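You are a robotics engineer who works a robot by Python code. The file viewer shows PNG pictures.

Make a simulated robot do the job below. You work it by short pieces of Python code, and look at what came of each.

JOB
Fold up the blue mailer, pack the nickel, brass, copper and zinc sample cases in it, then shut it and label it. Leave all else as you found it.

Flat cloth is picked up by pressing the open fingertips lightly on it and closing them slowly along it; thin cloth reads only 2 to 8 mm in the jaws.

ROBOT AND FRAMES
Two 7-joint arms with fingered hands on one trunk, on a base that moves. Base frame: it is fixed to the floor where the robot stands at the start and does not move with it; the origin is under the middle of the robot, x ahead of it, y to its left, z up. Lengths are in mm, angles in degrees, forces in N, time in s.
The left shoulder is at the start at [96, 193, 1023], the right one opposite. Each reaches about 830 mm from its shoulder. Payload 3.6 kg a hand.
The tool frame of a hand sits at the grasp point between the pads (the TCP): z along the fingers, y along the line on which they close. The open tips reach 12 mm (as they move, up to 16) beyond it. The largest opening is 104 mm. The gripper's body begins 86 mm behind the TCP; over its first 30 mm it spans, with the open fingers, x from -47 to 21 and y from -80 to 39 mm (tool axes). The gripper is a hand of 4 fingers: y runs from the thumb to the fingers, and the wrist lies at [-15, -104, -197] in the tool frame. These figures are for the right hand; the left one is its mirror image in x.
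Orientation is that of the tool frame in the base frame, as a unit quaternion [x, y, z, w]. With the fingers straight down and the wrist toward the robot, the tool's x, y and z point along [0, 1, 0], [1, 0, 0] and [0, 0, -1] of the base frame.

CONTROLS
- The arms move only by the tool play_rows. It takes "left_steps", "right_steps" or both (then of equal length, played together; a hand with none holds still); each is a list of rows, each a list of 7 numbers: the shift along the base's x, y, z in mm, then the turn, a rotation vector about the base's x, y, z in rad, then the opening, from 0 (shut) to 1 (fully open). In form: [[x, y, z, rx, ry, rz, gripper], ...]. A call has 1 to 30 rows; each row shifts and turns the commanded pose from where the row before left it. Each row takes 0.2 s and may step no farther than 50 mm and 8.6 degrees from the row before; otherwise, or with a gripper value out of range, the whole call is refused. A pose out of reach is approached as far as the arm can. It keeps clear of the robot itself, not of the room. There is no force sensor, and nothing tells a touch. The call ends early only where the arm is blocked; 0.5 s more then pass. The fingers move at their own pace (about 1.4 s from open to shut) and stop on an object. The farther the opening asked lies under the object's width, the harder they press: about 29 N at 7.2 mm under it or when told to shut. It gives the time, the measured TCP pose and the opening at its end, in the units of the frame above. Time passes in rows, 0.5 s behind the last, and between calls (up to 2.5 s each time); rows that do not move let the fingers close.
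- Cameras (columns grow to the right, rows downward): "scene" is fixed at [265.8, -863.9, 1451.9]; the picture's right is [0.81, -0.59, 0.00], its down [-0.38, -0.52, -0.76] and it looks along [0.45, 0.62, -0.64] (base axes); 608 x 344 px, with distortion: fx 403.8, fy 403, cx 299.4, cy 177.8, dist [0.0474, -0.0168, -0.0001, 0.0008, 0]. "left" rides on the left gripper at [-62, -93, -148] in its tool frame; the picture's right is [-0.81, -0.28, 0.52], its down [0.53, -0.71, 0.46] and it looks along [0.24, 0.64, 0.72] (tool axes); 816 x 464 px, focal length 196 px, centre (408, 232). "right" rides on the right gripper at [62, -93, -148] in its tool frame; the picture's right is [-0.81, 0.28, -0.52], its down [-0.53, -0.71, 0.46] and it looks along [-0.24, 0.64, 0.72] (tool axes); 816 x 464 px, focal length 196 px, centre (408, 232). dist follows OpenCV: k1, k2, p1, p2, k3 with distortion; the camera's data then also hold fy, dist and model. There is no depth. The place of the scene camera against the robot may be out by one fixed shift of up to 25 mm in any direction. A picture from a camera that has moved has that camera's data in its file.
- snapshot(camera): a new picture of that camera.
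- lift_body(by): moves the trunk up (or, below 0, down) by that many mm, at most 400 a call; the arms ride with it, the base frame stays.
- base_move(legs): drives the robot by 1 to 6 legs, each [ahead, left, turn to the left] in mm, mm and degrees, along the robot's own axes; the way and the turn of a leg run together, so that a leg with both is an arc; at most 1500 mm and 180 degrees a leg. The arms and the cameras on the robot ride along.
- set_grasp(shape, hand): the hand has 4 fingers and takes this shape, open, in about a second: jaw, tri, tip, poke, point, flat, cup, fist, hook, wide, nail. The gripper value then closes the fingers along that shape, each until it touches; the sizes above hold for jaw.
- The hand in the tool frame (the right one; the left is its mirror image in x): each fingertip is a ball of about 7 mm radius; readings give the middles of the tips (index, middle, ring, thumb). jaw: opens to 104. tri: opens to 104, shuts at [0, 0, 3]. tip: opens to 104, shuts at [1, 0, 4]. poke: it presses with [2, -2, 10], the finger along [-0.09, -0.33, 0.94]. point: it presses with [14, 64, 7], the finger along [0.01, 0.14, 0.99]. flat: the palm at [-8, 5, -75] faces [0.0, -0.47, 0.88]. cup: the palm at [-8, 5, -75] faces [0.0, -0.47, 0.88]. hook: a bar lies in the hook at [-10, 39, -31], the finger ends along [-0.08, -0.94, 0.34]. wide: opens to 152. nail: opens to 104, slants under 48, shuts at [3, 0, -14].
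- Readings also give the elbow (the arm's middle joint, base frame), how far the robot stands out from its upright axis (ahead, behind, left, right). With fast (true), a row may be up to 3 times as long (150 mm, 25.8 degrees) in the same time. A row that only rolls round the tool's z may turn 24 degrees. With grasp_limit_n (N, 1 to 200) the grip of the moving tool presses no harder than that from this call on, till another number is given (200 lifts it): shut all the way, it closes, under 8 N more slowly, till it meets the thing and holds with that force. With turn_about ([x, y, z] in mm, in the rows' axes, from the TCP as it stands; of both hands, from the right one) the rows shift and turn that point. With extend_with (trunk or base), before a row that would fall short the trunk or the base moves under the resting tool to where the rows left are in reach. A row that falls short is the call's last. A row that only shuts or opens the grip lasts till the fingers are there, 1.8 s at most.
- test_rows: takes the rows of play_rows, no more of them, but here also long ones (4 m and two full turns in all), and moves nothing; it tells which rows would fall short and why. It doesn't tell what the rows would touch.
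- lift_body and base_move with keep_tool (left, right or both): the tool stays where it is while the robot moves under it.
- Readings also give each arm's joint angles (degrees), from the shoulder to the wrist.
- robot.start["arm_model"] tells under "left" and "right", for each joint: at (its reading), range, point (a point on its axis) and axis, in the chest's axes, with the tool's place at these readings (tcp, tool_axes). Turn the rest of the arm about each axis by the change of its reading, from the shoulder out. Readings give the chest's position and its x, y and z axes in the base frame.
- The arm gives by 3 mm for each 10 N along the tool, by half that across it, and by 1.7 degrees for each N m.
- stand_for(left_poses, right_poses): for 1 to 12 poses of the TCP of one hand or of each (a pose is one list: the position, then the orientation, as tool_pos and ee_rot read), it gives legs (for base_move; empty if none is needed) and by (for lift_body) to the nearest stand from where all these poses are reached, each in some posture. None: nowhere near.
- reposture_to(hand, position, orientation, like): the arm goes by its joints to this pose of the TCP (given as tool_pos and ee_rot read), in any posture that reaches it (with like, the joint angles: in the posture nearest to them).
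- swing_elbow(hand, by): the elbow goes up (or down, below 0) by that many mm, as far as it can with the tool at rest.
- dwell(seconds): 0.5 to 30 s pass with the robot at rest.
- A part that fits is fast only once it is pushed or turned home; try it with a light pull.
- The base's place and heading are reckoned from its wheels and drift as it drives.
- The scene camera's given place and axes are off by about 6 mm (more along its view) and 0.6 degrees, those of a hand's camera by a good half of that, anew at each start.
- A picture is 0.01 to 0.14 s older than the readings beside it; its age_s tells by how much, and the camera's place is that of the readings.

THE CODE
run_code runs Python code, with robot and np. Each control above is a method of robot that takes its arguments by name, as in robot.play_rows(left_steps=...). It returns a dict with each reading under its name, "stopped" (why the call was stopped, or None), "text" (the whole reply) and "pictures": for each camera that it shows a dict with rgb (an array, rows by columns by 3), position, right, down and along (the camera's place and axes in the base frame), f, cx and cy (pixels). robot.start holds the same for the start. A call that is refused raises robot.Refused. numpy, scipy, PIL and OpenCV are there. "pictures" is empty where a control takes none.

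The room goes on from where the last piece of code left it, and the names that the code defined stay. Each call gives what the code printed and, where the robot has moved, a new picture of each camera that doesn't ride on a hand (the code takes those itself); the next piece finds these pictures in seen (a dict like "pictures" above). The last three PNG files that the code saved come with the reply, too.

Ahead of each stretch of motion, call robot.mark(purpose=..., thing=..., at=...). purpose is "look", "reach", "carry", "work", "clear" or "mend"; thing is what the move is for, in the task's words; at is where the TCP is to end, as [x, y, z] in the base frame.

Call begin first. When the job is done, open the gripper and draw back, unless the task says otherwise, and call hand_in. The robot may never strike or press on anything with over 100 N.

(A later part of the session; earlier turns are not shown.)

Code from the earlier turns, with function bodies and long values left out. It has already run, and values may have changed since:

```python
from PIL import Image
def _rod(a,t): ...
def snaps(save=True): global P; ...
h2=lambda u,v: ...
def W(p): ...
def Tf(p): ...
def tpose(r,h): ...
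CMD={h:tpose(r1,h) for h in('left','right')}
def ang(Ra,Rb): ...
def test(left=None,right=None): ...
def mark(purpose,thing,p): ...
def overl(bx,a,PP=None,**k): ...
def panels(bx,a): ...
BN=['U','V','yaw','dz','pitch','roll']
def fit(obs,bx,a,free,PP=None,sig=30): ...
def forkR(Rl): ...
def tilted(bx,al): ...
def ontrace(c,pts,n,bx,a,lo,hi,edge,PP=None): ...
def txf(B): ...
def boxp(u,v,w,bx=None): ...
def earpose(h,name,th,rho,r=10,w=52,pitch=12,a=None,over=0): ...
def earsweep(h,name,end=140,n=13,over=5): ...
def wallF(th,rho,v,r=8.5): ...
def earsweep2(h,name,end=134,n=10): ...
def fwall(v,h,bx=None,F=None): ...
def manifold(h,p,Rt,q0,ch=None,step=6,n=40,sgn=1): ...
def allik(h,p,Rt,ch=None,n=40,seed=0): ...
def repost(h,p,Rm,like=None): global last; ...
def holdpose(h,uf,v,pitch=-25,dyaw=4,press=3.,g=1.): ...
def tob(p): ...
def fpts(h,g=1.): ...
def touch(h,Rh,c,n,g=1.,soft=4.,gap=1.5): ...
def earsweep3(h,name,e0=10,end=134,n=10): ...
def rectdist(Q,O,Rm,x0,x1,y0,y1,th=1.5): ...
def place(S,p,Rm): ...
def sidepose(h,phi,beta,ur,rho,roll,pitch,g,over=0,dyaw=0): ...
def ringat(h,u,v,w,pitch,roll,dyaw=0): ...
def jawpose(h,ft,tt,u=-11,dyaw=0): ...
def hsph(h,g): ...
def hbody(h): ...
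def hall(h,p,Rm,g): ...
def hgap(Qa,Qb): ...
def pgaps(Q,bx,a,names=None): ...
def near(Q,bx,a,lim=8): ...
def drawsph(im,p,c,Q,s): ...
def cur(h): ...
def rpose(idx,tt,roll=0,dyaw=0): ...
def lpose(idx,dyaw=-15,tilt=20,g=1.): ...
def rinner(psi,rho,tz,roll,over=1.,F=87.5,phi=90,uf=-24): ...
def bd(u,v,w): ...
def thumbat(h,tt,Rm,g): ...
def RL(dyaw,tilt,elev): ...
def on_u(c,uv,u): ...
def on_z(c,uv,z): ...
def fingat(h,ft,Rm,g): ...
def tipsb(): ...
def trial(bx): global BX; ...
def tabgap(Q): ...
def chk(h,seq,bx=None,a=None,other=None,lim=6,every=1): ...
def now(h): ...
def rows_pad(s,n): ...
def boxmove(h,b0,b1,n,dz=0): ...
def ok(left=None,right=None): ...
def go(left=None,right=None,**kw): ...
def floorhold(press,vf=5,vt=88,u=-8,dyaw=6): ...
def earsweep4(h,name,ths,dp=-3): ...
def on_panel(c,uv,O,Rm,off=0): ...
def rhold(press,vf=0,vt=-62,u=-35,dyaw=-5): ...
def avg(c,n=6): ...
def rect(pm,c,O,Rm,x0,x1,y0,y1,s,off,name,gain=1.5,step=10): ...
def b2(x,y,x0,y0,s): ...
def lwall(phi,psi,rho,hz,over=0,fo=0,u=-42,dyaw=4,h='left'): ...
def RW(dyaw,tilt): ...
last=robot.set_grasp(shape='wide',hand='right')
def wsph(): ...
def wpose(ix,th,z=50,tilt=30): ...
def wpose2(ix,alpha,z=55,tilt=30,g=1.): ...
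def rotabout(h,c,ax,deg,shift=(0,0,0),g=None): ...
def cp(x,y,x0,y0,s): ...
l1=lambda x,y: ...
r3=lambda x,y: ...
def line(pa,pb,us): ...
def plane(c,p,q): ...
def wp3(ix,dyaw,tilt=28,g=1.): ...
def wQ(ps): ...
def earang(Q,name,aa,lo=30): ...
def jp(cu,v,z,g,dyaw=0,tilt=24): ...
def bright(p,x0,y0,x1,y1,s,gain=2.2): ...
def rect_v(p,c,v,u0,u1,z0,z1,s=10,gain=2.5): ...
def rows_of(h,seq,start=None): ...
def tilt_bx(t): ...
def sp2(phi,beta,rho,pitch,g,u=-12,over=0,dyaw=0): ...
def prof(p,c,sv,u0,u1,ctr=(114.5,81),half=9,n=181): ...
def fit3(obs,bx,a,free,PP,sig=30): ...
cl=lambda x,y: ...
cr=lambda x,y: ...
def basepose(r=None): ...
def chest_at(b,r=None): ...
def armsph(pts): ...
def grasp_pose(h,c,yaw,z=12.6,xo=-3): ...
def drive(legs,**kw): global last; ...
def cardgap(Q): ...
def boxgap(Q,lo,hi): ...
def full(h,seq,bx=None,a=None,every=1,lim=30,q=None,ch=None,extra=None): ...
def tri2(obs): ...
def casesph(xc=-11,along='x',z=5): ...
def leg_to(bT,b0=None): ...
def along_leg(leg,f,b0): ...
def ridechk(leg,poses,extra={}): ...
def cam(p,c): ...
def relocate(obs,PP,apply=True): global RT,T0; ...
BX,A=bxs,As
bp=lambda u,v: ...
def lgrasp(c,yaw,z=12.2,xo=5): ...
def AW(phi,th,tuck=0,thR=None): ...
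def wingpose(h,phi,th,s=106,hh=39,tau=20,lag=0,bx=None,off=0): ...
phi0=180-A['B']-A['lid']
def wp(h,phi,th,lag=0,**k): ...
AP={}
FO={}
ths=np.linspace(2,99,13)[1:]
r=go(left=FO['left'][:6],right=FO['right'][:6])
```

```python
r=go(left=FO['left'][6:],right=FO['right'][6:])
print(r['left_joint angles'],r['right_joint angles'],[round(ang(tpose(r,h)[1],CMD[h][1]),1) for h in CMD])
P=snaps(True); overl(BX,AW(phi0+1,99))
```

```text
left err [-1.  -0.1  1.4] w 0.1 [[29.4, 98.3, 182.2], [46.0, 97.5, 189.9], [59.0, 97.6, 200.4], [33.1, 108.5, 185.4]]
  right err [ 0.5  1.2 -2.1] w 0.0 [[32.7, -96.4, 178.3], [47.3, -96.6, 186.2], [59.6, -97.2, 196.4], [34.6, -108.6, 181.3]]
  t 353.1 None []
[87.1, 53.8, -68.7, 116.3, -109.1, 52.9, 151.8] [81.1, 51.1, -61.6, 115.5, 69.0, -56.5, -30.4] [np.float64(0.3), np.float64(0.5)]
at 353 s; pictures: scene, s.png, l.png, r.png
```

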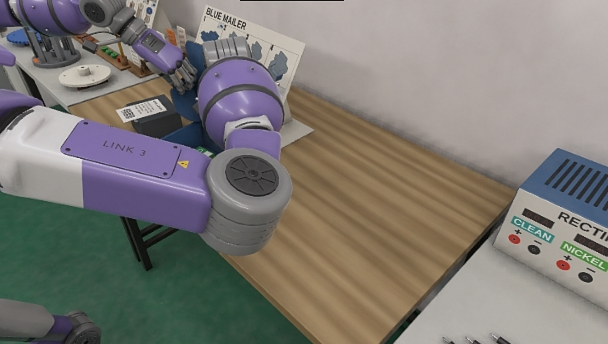

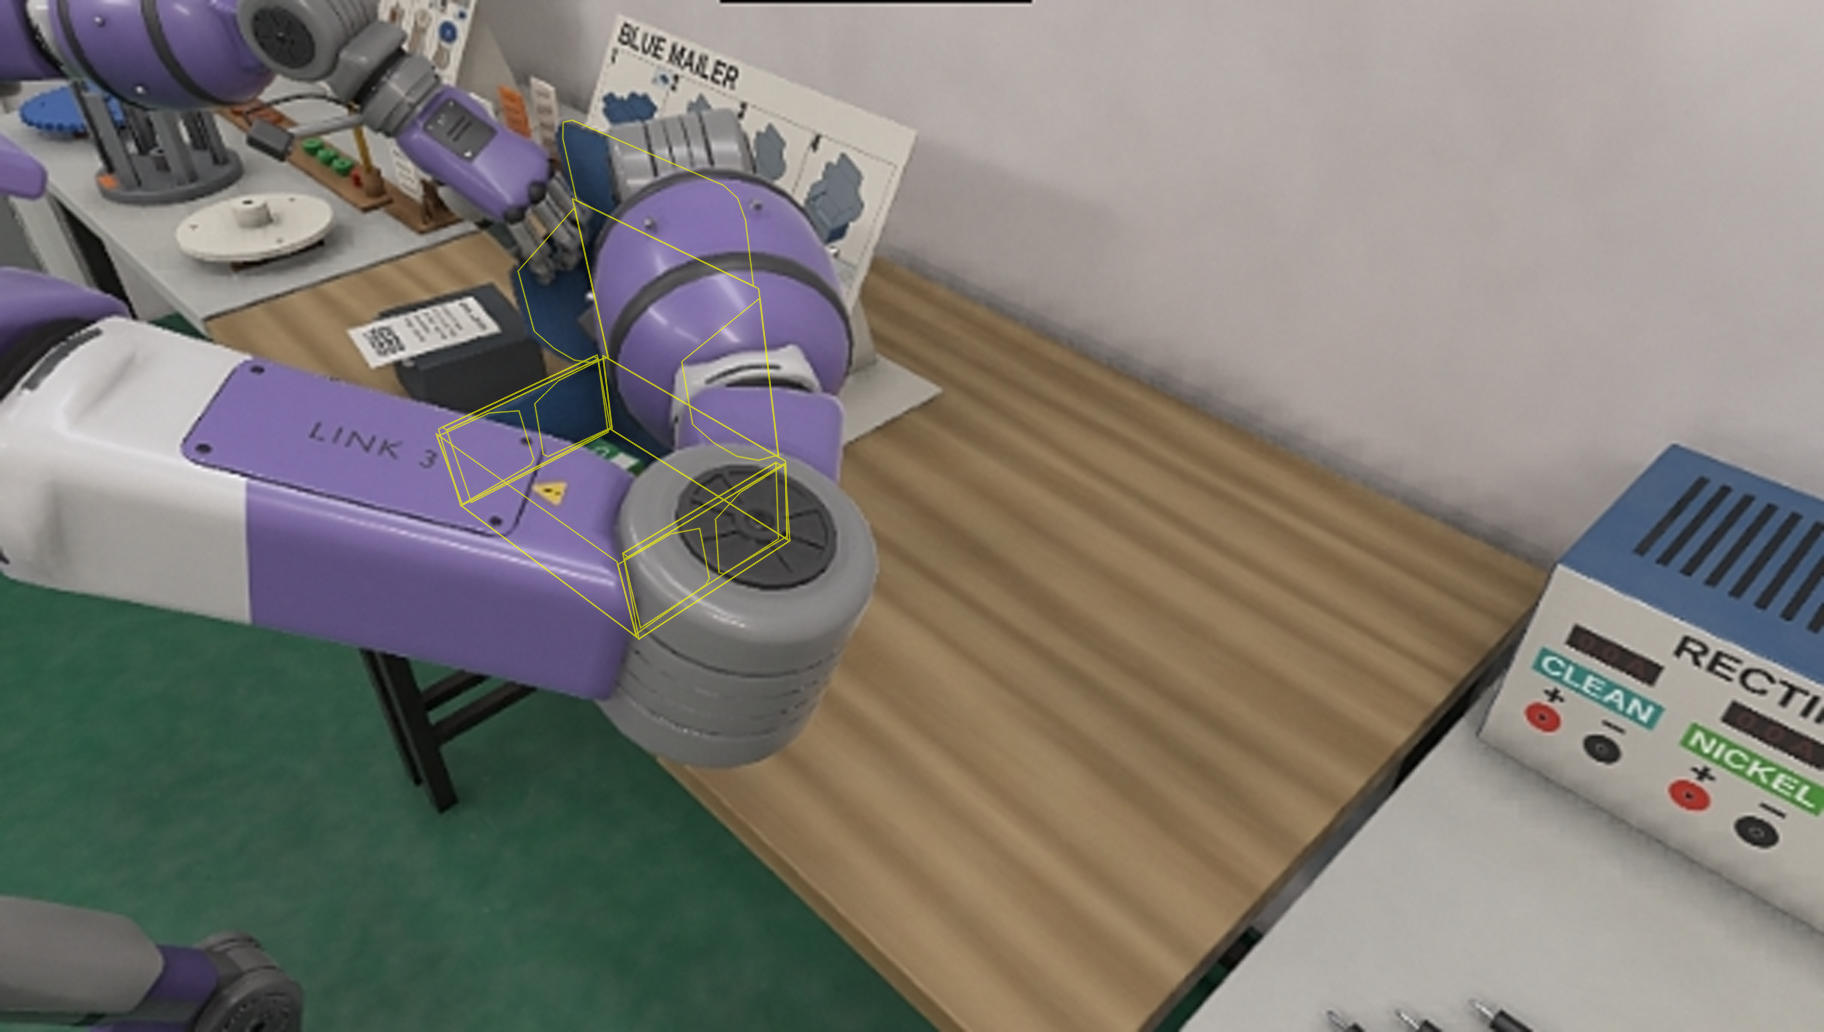

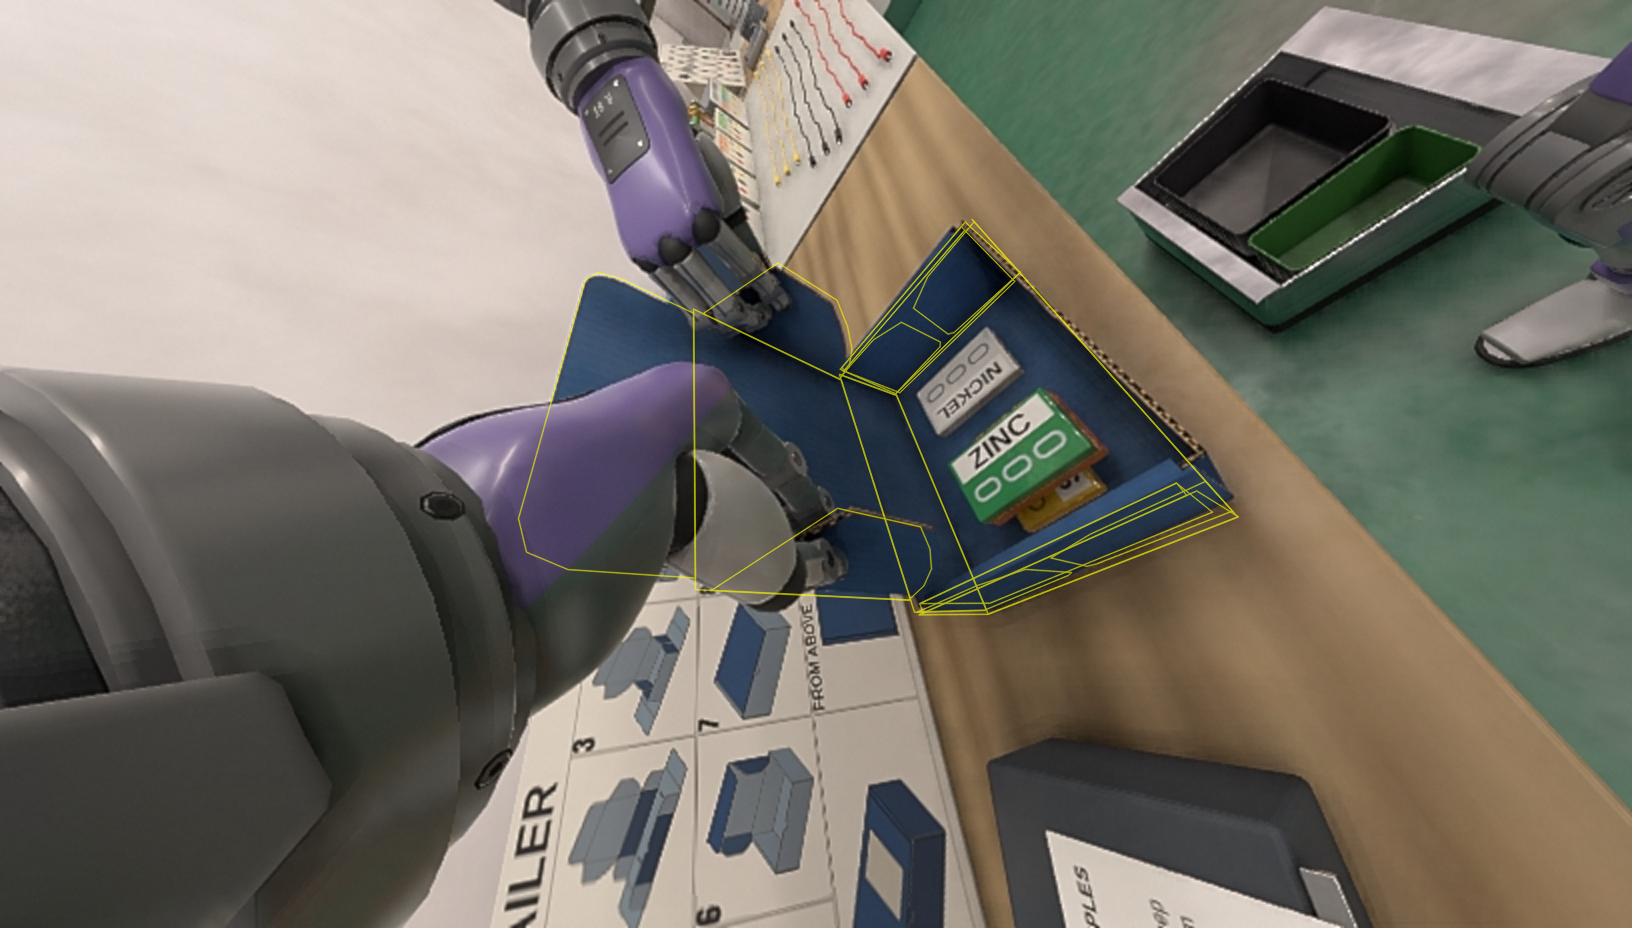

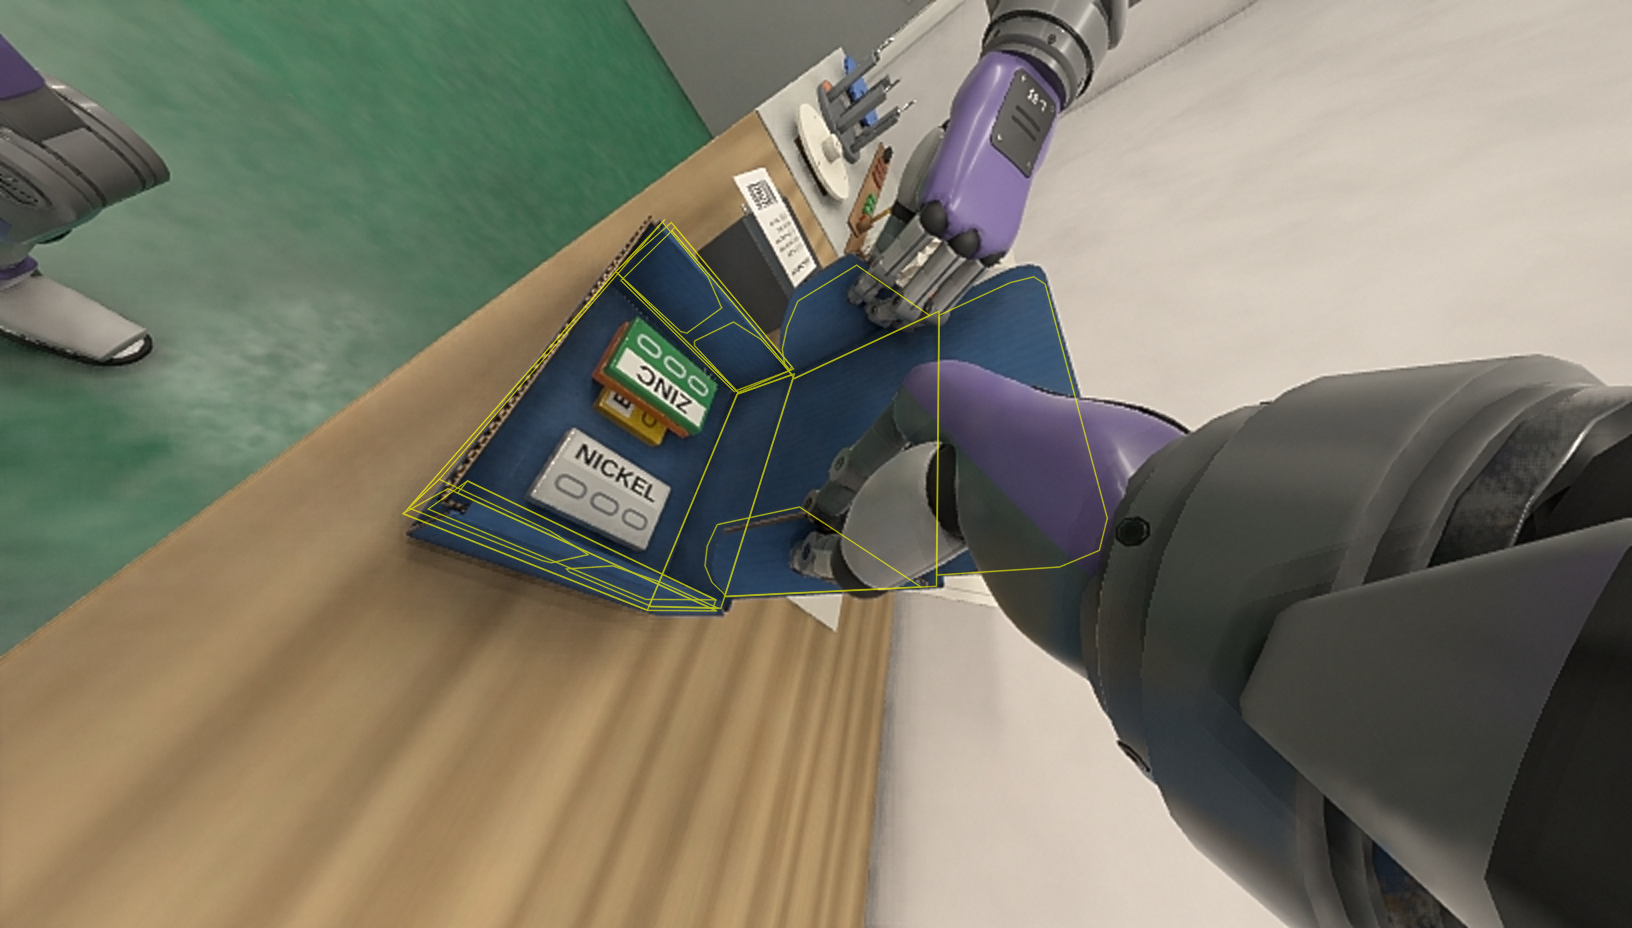

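```python
P19=P={'left':avg('left',4),'right':avg('right',4),'scene':P['scene']}
for c,n in(('left','l.png'),('right','r.png')): Image.fromarray(np.asarray(bright(P[c],*( (380,90,640,330) if c=='left' else (180,90,500,330)),5,1.7))).save(n)
```

```text
at 353 s; pictures: l.png, r.png
```

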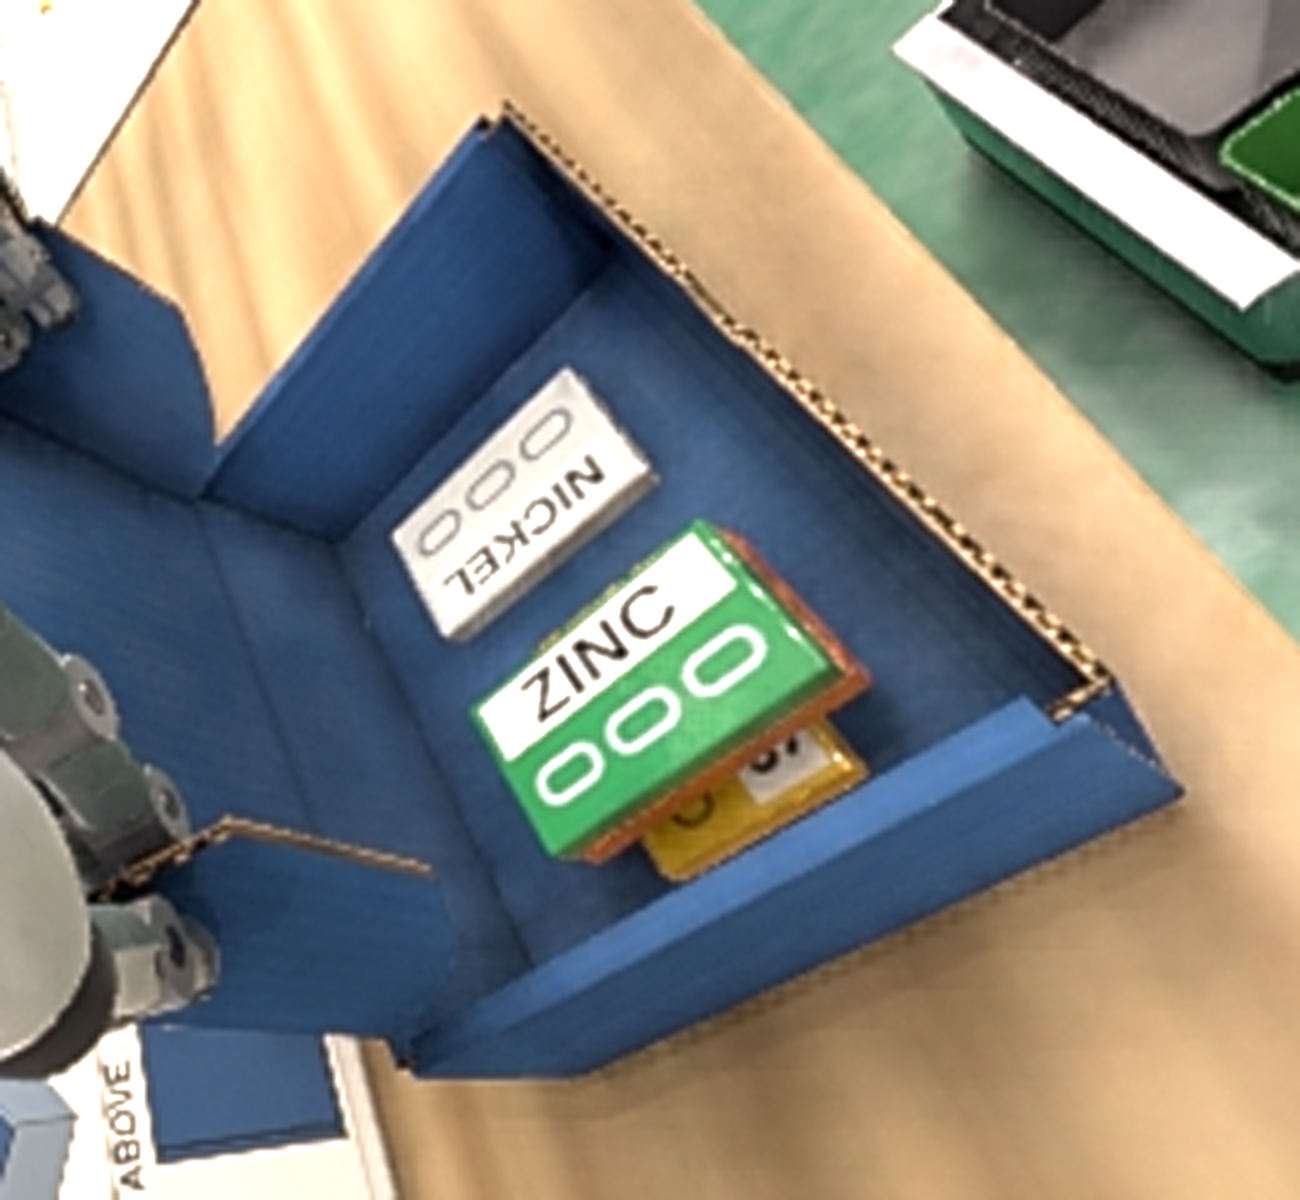

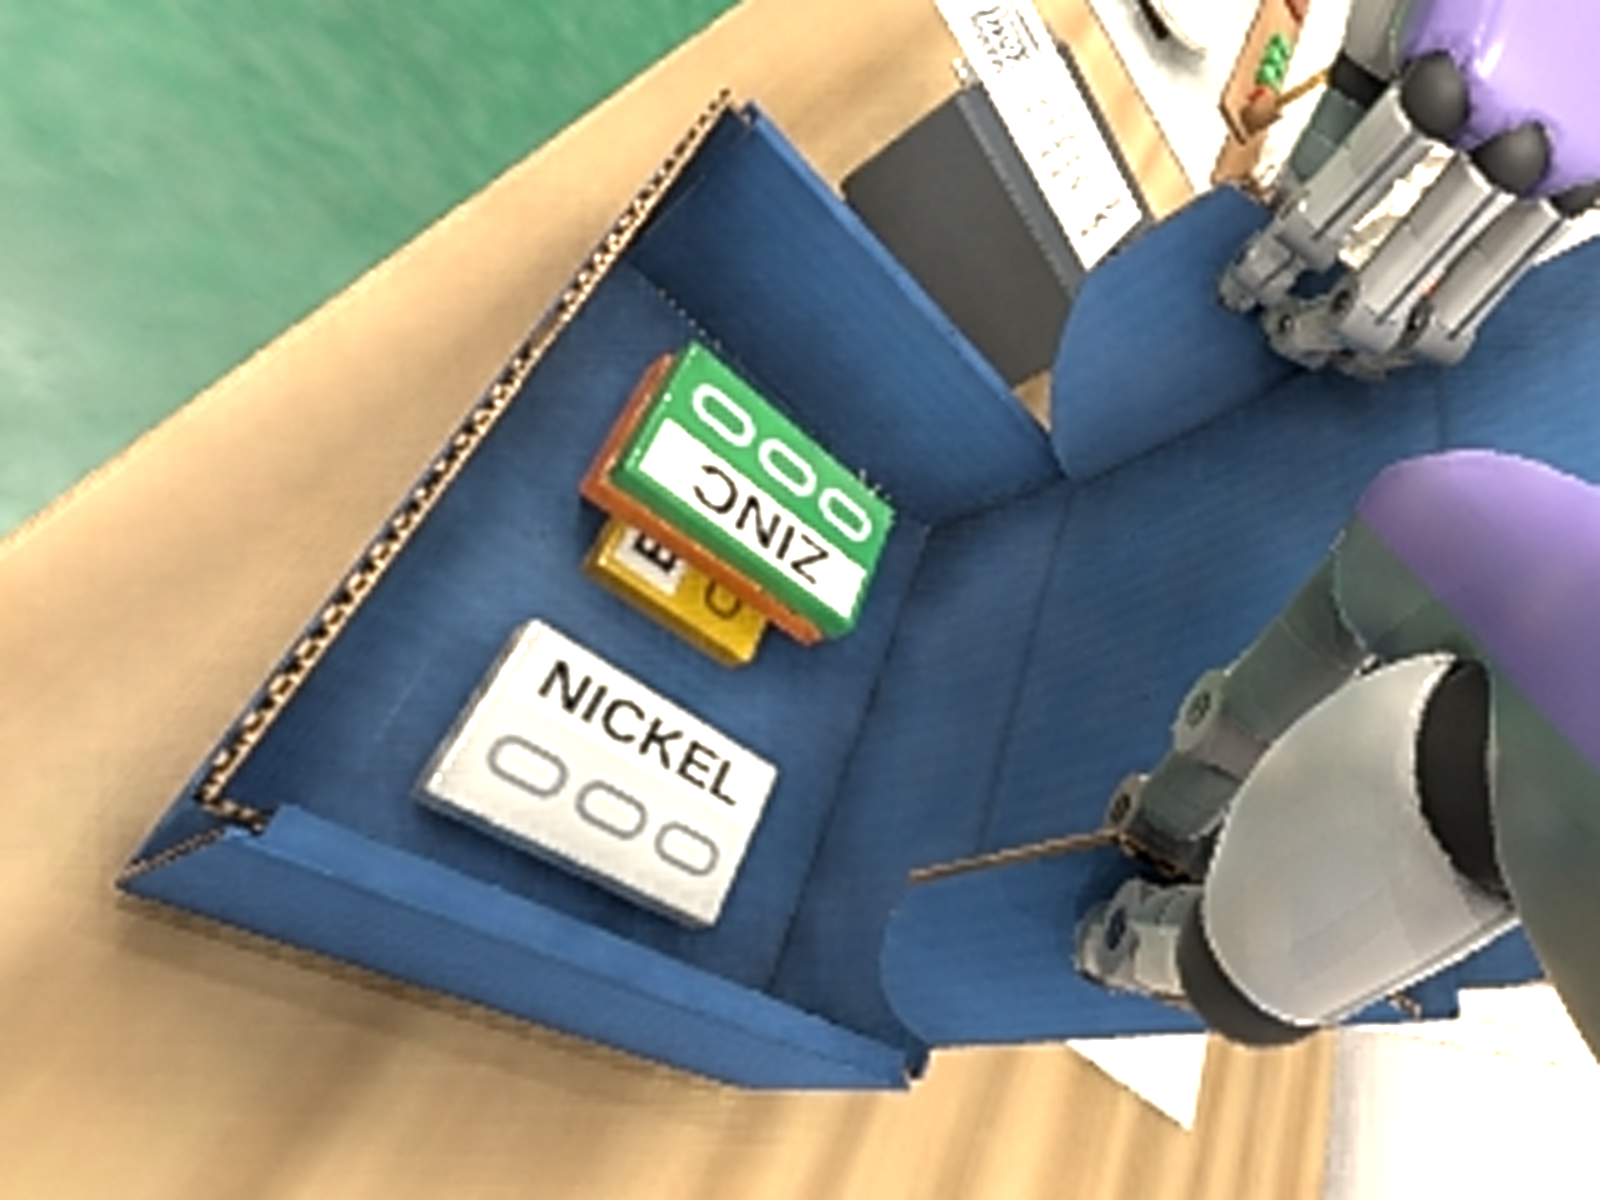

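```python
cl=lambda x,y: tuple(2*np.array(cp(x,y,380,90,5))+0.5); cr=lambda x,y: tuple(2*np.array(cp(x,y,180,90,5))+0.5)
print(h2(*cl(500,500)),cp(500,500,380,90,5))
obs=[('left','F',3,cl(503,105)),('left','F',2,cl(1108,678)),('left','base',(-77,119),cl(1184,793)),('left','base',(77,119),cl(580,1078)),('left','wL',5,cl(229,820)),('left','wL',4,cl(431,872)),('left','wR',5,cl(42,222)),('left','wR',4,cl(178,308)),('left','lid',(0,-106.8),cl(200,497)),
('right','F',2,cr(728,93)),('right','F',3,cr(200,796)),('right','base',(-77,-119),cr(116,885)),('right','base',(77,-119),cr(745,1088)),('right','wR',4,cr(911,878)),('right','wL',5,cr(1225,186)),('right','wL',4,cr(1088,272)),('right','lid',(0,106.8),cr(1072,482)),('right','lid',(148.5,-106.8),cr(1458,1015)),('right','lid',(0,-106.8),cr(922,1048))]
b_,a_=fit(obs,BX,AW(phi0,98),BN[:6]+['F','B','lid','wL','wR'])
b2,a2=fit(obs,BX,AW(phi0,98),BN[:3]+['F','B','lid','wL','wR'])
for h in('left','right'):
    O,Rm=panels(b2,a2)[1]['wL' if h=='left' else 'wR']; p,Rt=tpose(last,h); print(h,[((p+Rt@np.array(t)-O)@Rm).round(1).tolist() for t in last[h+'_fingertips']])
```

```text
[479.6 189.6] [479.6 189.6]
fit [123.6, 171.3, 6.1, 2.5, -0.3, -0.4] {'F': 84.3, 'B': 89.5, 'lid': 3.6, 'oL': 90, 'wL': 92.2, 'eBL': 90, 'eFL': 90, 'sL': 90, 'iL': 90, 'eFR': 90, 'eBR': 90, 'oR': 90, 'sR': 90, 'iR': 90, 'wR': 101.3, 'tuck': 0} res [1.7, 1.6, 1.7, 0.6, 0.6, 1.1, 2.1, 0.6, 2.0, 0.8, 1.3, 1.9, 1.7, 0.9, 1.2, 1.3, 1.3, 1.6, 0.6]
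fit [123.8, 171.7, 6.2, 1.5, 0.0, 0.0] {'F': 84.7, 'B': 89.3, 'lid': 3.3, 'oL': 90, 'wL': 91.5, 'eBL': 90, 'eFL': 90, 'sL': 90, 'iL': 90, 'eFR': 90, 'eBR': 90, 'oR': 90, 'sR': 90, 'iR': 90, 'wR': 101.7, 'tuck': 0} res [0.6, 1.3, 2.1, 1.0, 0.8, 1.0, 1.5, 0.9, 2.0, 0.4, 2.4, 2.2, 1.6, 0.8, 1.4, 1.0, 1.1, 3.2, 0.2]
left [[104.4, 40.6, 4.3], [111.3, 23.8, 6.3], [121.1, 10.4, 7.3], [107.3, 36.0, -5.7]]
right [[100.7, -49.1, 3.8], [108.0, -34.4, 5.9], [117.6, -21.6, 7.2], [103.7, -45.3, -7.9]]
at 353 s; pictures: none, as the robot has not moved
```

```python
BX,A=b2,a2
def hinge(bx=None,a=None):
    O,Rm=panels(bx or BX,a or A)[1]['lid']; return O,Rm[:,1]
def swing(h,dphi,n,shift=(0,0,0),g=0.0):
    O,ax=hinge(); p0,R0_=CMD[h]; out=[]
    for i in range(1,n+1):
        Rz=_rod(ax,-np.radians(dphi*i/n)); out.append((O+Rz@(p0-O)+bd(*shift)*min(1,2*i/n),Rz@R0_,g))
    return out
phi=180-A['B']-A['lid']; print(phi)
L1=swing('left',phi-70,3,(0,-3.5,0)); R1=swing('right',phi-70,3,(0,-0.5,0)); print(tob(L1[-1][0]).round(1),tob(R1[-1][0]).round(1))
mark('work','blue mailer',L1[-1][0])
r=go(left=L1,right=R1)
print(r['left_joint angles'],r['right_joint angles'],[round(ang(tpose(r,h)[1],CMD[h][1]),1) for h in CMD])
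P=snaps(True); overl(BX,AW(70,96,thR=102))
```

```text
87.42060271034313
[  8.2  99.8 169.8] [ -1.7 -97.7 166.7]
  left err [-1.9 -1.9  2.6] w 0.1 [[3.1, 95.9, 166.0], [16.9, 94.5, 177.8], [25.7, 94.2, 192.6], [7.3, 106.9, 169.1]]
  right err [ 0.3  0.5 -0.1] w 0.0 [[-2.1, -94.3, 160.0], [8.8, -96.5, 172.4], [18.3, -97.7, 185.8], [-1.8, -106.6, 163.3]]
  t 354.3 None []
[72.6, 58.7, -66.9, 131.9, -144.6, 46.6, 165.7] [66.3, 58.6, -60.9, 130.5, 38.0, -43.8, -19.7] [np.float64(0.4), np.float64(0.3)]
at 354 s; pictures: scene, s.png, l.png, r.png
```

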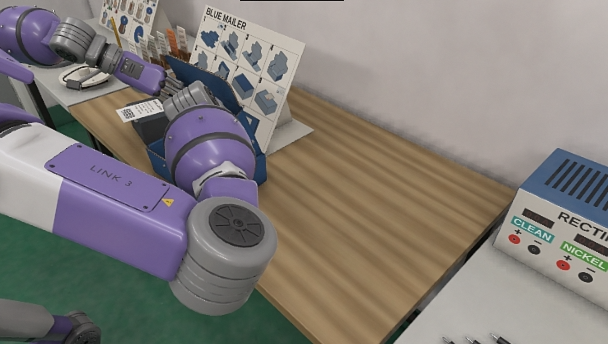

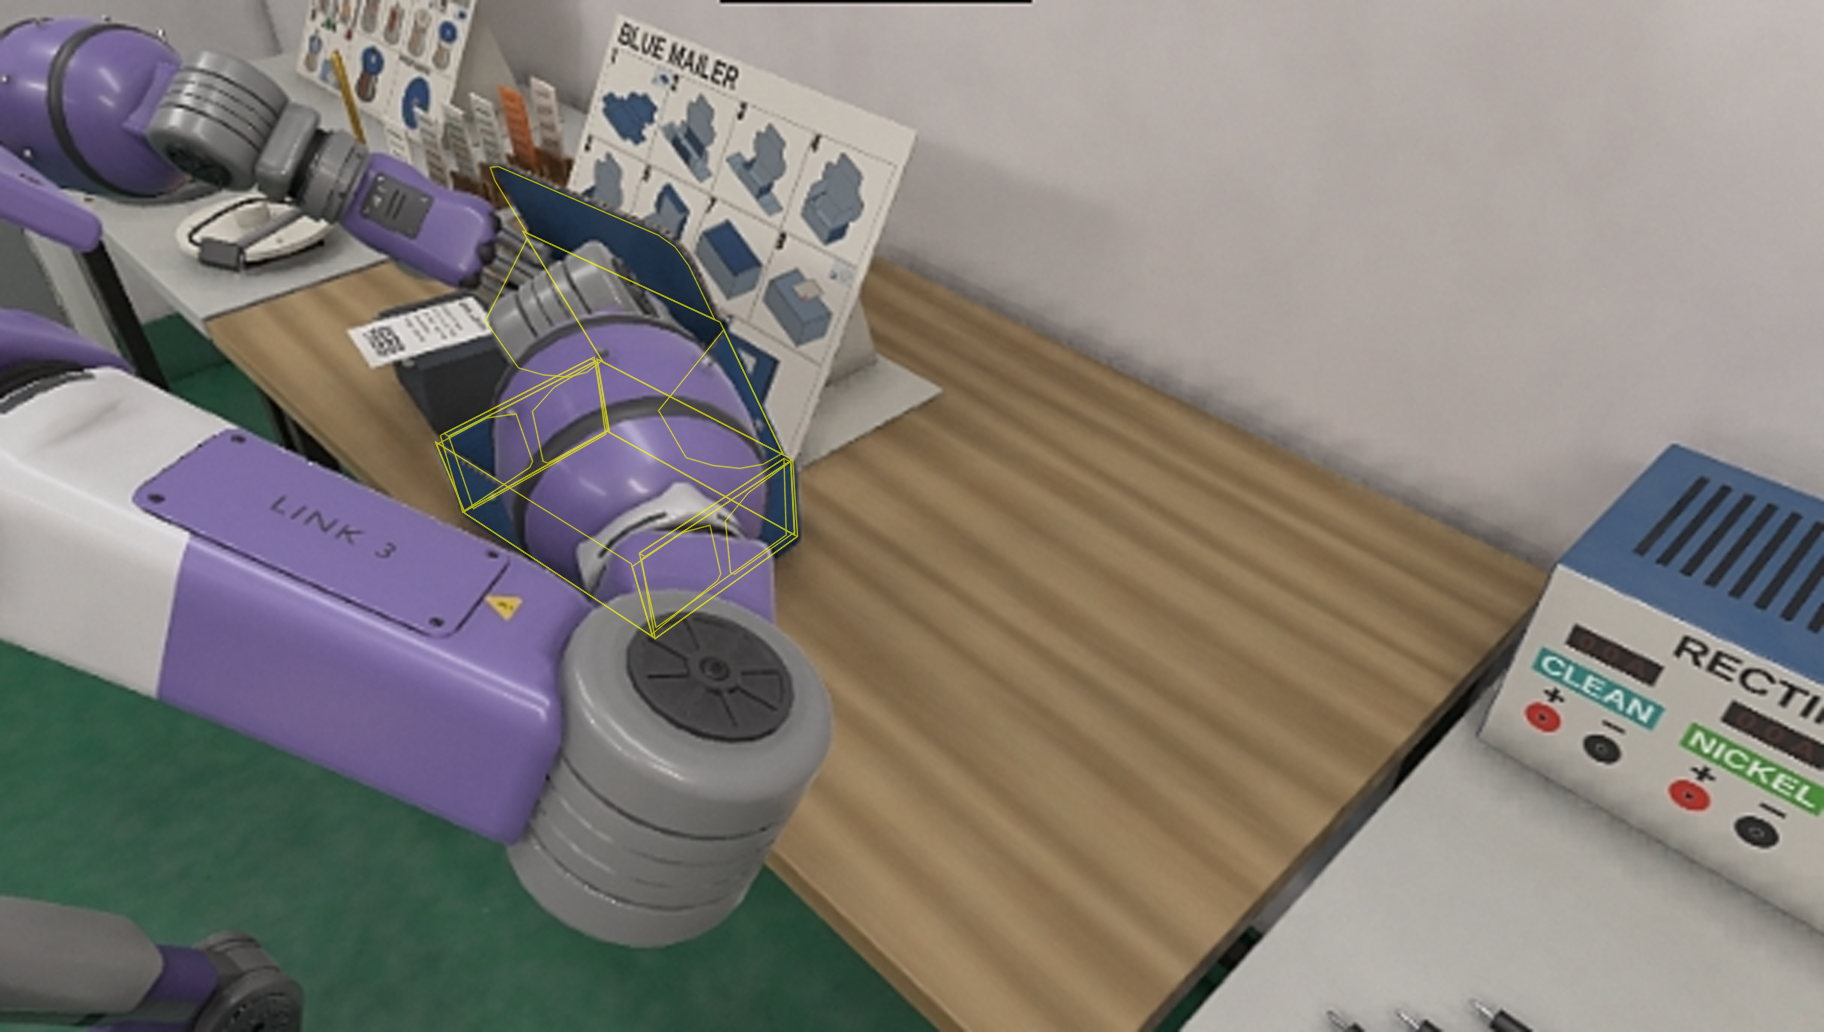

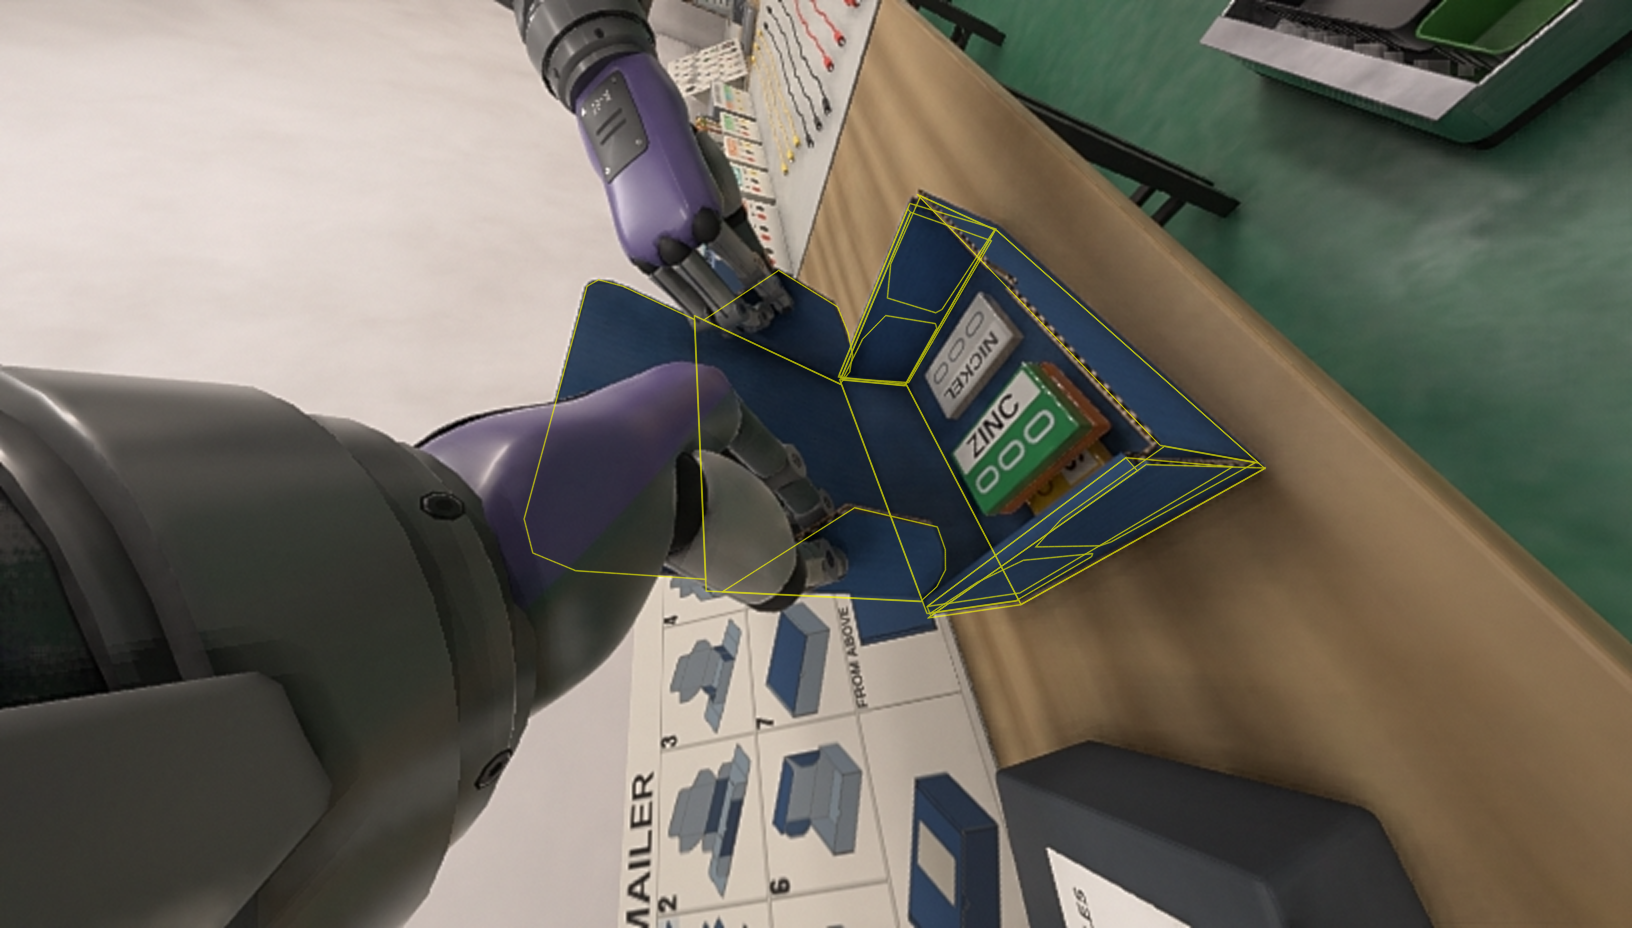

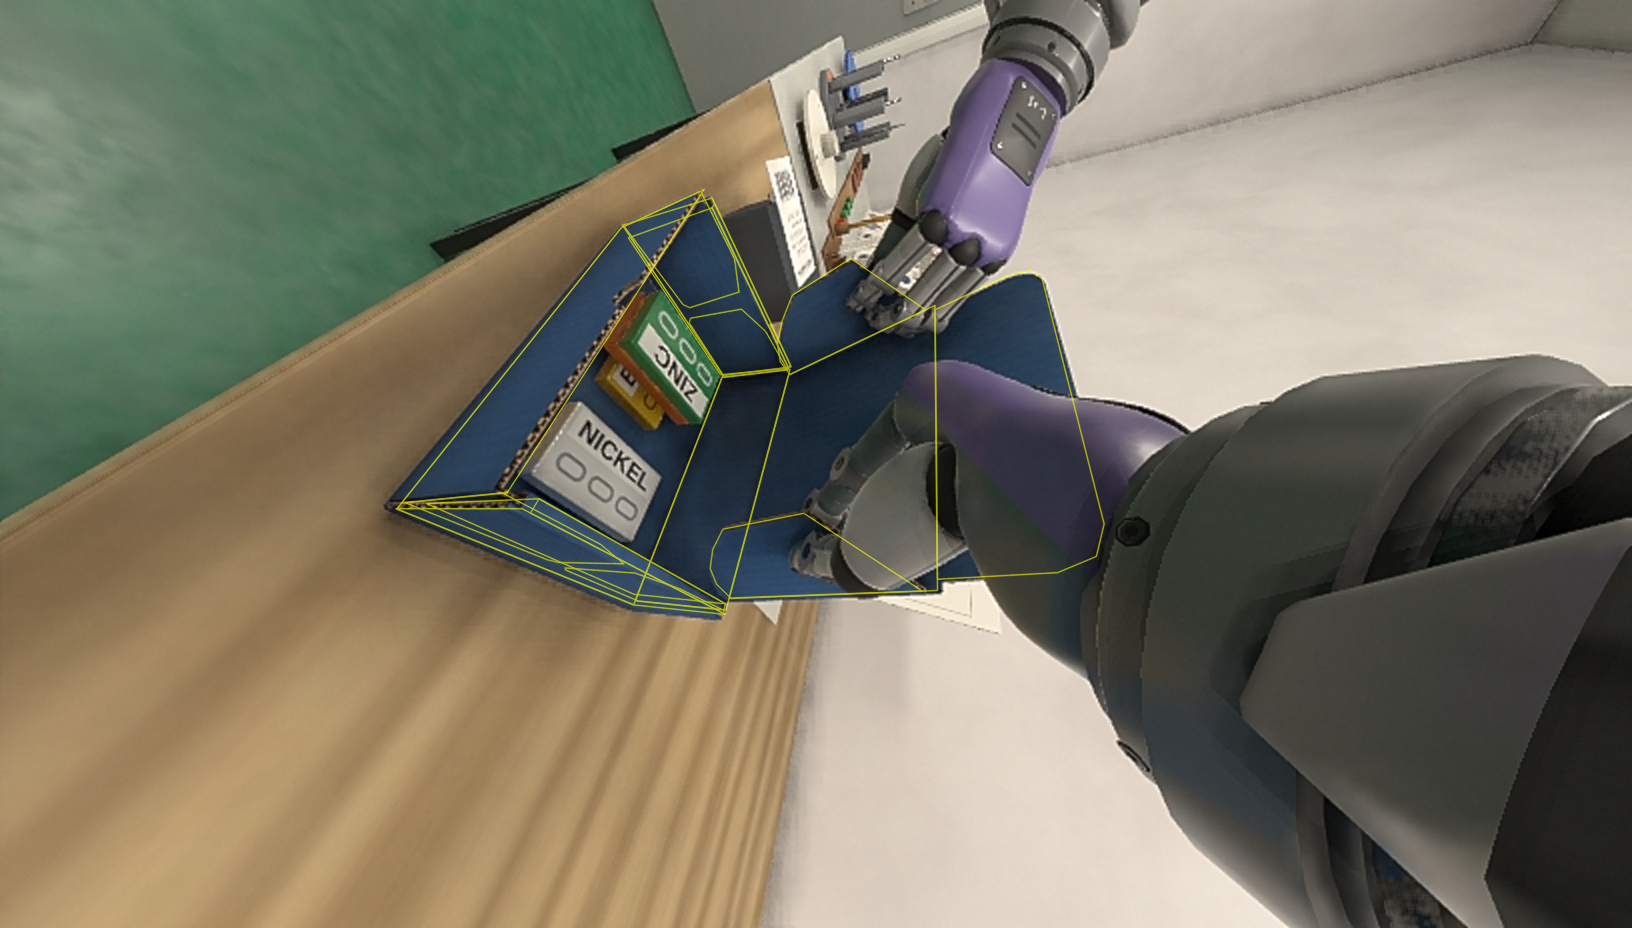

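```python
A=AW(70,96,thR=102); BX[1]-=1.0
L1=swing('left',32,6); R1=swing('right',32,6)
for h,S in(('left',L1),('right',R1)):
    q=None
    for i,s in enumerate(S): q=full(h,[(s[0],s[1],0.03)],a=AW(70-32*(i+1)/6,96,thR=102),q=q,lim=25)
    print({k:v for k,v in near(hall(h,S[-1][0],S[-1][1],0.25),BX,AW(38,91),30).items()})
test(left=L1,right=R1)
```

```text
l 0 [113, 271, 163] [39, 45, -33, 134, -147, 56, 142] e 0 0 mg 10 el [-222, 559, 211] {'hand-wL': -1.6}
   l 0 [106, 270, 155] [23, 28, -17, 136, -149, 60, 119] e 0 0 mg 8 el [-279, 485, 146] {'hand-wL': -1.6}
   l 0 [99, 269, 147] [14, 16, -10, 136, -149, 57, 101] e 0 0 mg 8 el [-323, 423, 122] {'hand-wL': -1.6}
   l 0 [93, 269, 138] [7, 8, -6, 135, -146, 52, 85] e 0 0 mg 9 el [-358, 381, 119] {'hand-wL': -1.6}
   l 0 [88, 268, 129] [2, 4, -4, 133, -140, 45, 72] e 0 0 mg 11 el [-383, 362, 123] {'hand-wL': -1.6}
   l 0 [84, 268, 119] [-1, 5, -5, 130, -132, 36, 59] e 0 0 mg 14 el [-402, 362, 129] {'hand-wL': -1.6}
{'oL': 27.6, 'sL': 27.6, 'iL': 28.8, 'lid': -2.1, 'tuck': 5.5, 'wL': 6.8}
   r 0 [125, 74, 159] [60, 60, -59, 133, 26, -41, -17] e 0 0 mg 11 el [-149, -290, 290] {'hand-wR': 0.2}
   r 0 [118, 73, 151] [52, 60, -57, 134, 14, -37, -14] e 0 0 mg 10 el [-168, -292, 277] {'hand-wR': 0.2}
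   r 0 [112, 72, 142] [43, 59, -54, 134, 1, -33, -11] e 0 0 mg 10 el [-190, -291, 261] {'hand-wR': 0.2}
   r 0 [107, 72, 132] [34, 57, -50, 132, -12, -29, -8] e 0 0 mg 12 el [-214, -286, 244] {'hand-wR': 0.2}
   r 0 [102, 71, 122] [25, 53, -44, 130, -25, -23, -5] e 0 0 mg 14 el [-242, -276, 223] {'hand-wR': 0.2}
   r 0 [99, 71, 112] [15, 47, -36, 126, -38, -15, -3] e 0 0 mg 18 el [-277, -257, 199] {'hand-wR': 0.2}
{'F': 26.5, 'eFR': 21.2, 'oR': 17.9, 'sR': 17.9, 'iR': 18.6, 'lid': 6.6, 'tuck': 12.0, 'wR': 2.7}
TEST: every row is in reach
left fingertips at the last pose, as now bent (base frame): [[492.0, -13.0, 913.0], [497.0, -13.0, 930.0], [497.0, -13.0, 947.0], [490.0, -2.0, 917.0]]
right fingertips at the last pose, as now bent (base frame): [[537.0, -198.0, 903.0], [541.0, -199.0, 919.0], [542.0, -200.0, 936.0], [539.0, -211.0, 906.0]]
at 354 s; pictures: scene
```

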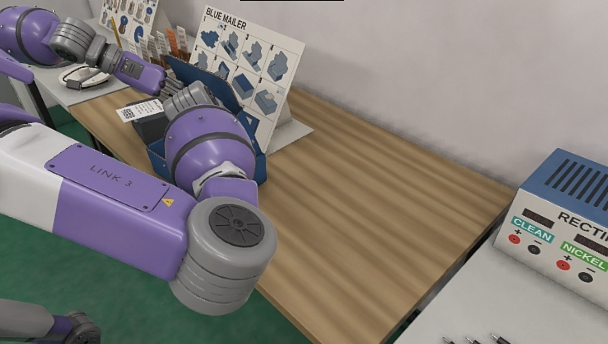

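```python
L1=swing('left',32,8); R1=swing('right',32,8)
mark('work','blue mailer',L1[-1][0])
r=go(left=L1[:4],right=R1[:4])
print(r['left_joint angles'],r['right_joint angles'],[round(ang(tpose(r,h)[1],CMD[h][1]),1) for h in CMD],Tf(r['left_elbow']).round())
P=snaps(True); overl(BX,AW(54,96,thR=102))
```

```text
left err [ 0.2 -1.9  0.5] w 0.1 [[-13.3, 95.7, 141.9], [-5.3, 96.1, 155.5], [-0.6, 95.0, 172.5], [-11.6, 108.0, 145.4]]
  right err [0.9 1.3 0.3] w 0.0 [[-20.4, -92.5, 135.2], [-13.5, -94.6, 150.2], [-8.6, -96.7, 165.4], [-21.0, -104.8, 138.5]]
  t 355.6 None []
[25.1, 42.5, -30.0, 136.4, -162.7, 44.5, 136.7] [43.3, 59.3, -54.2, 133.8, 0.3, -32.7, -9.9] [np.float64(0.4), np.float64(0.5)] [-277.  547.  186.]
at 356 s; pictures: scene, s.png, l.png, r.png
```

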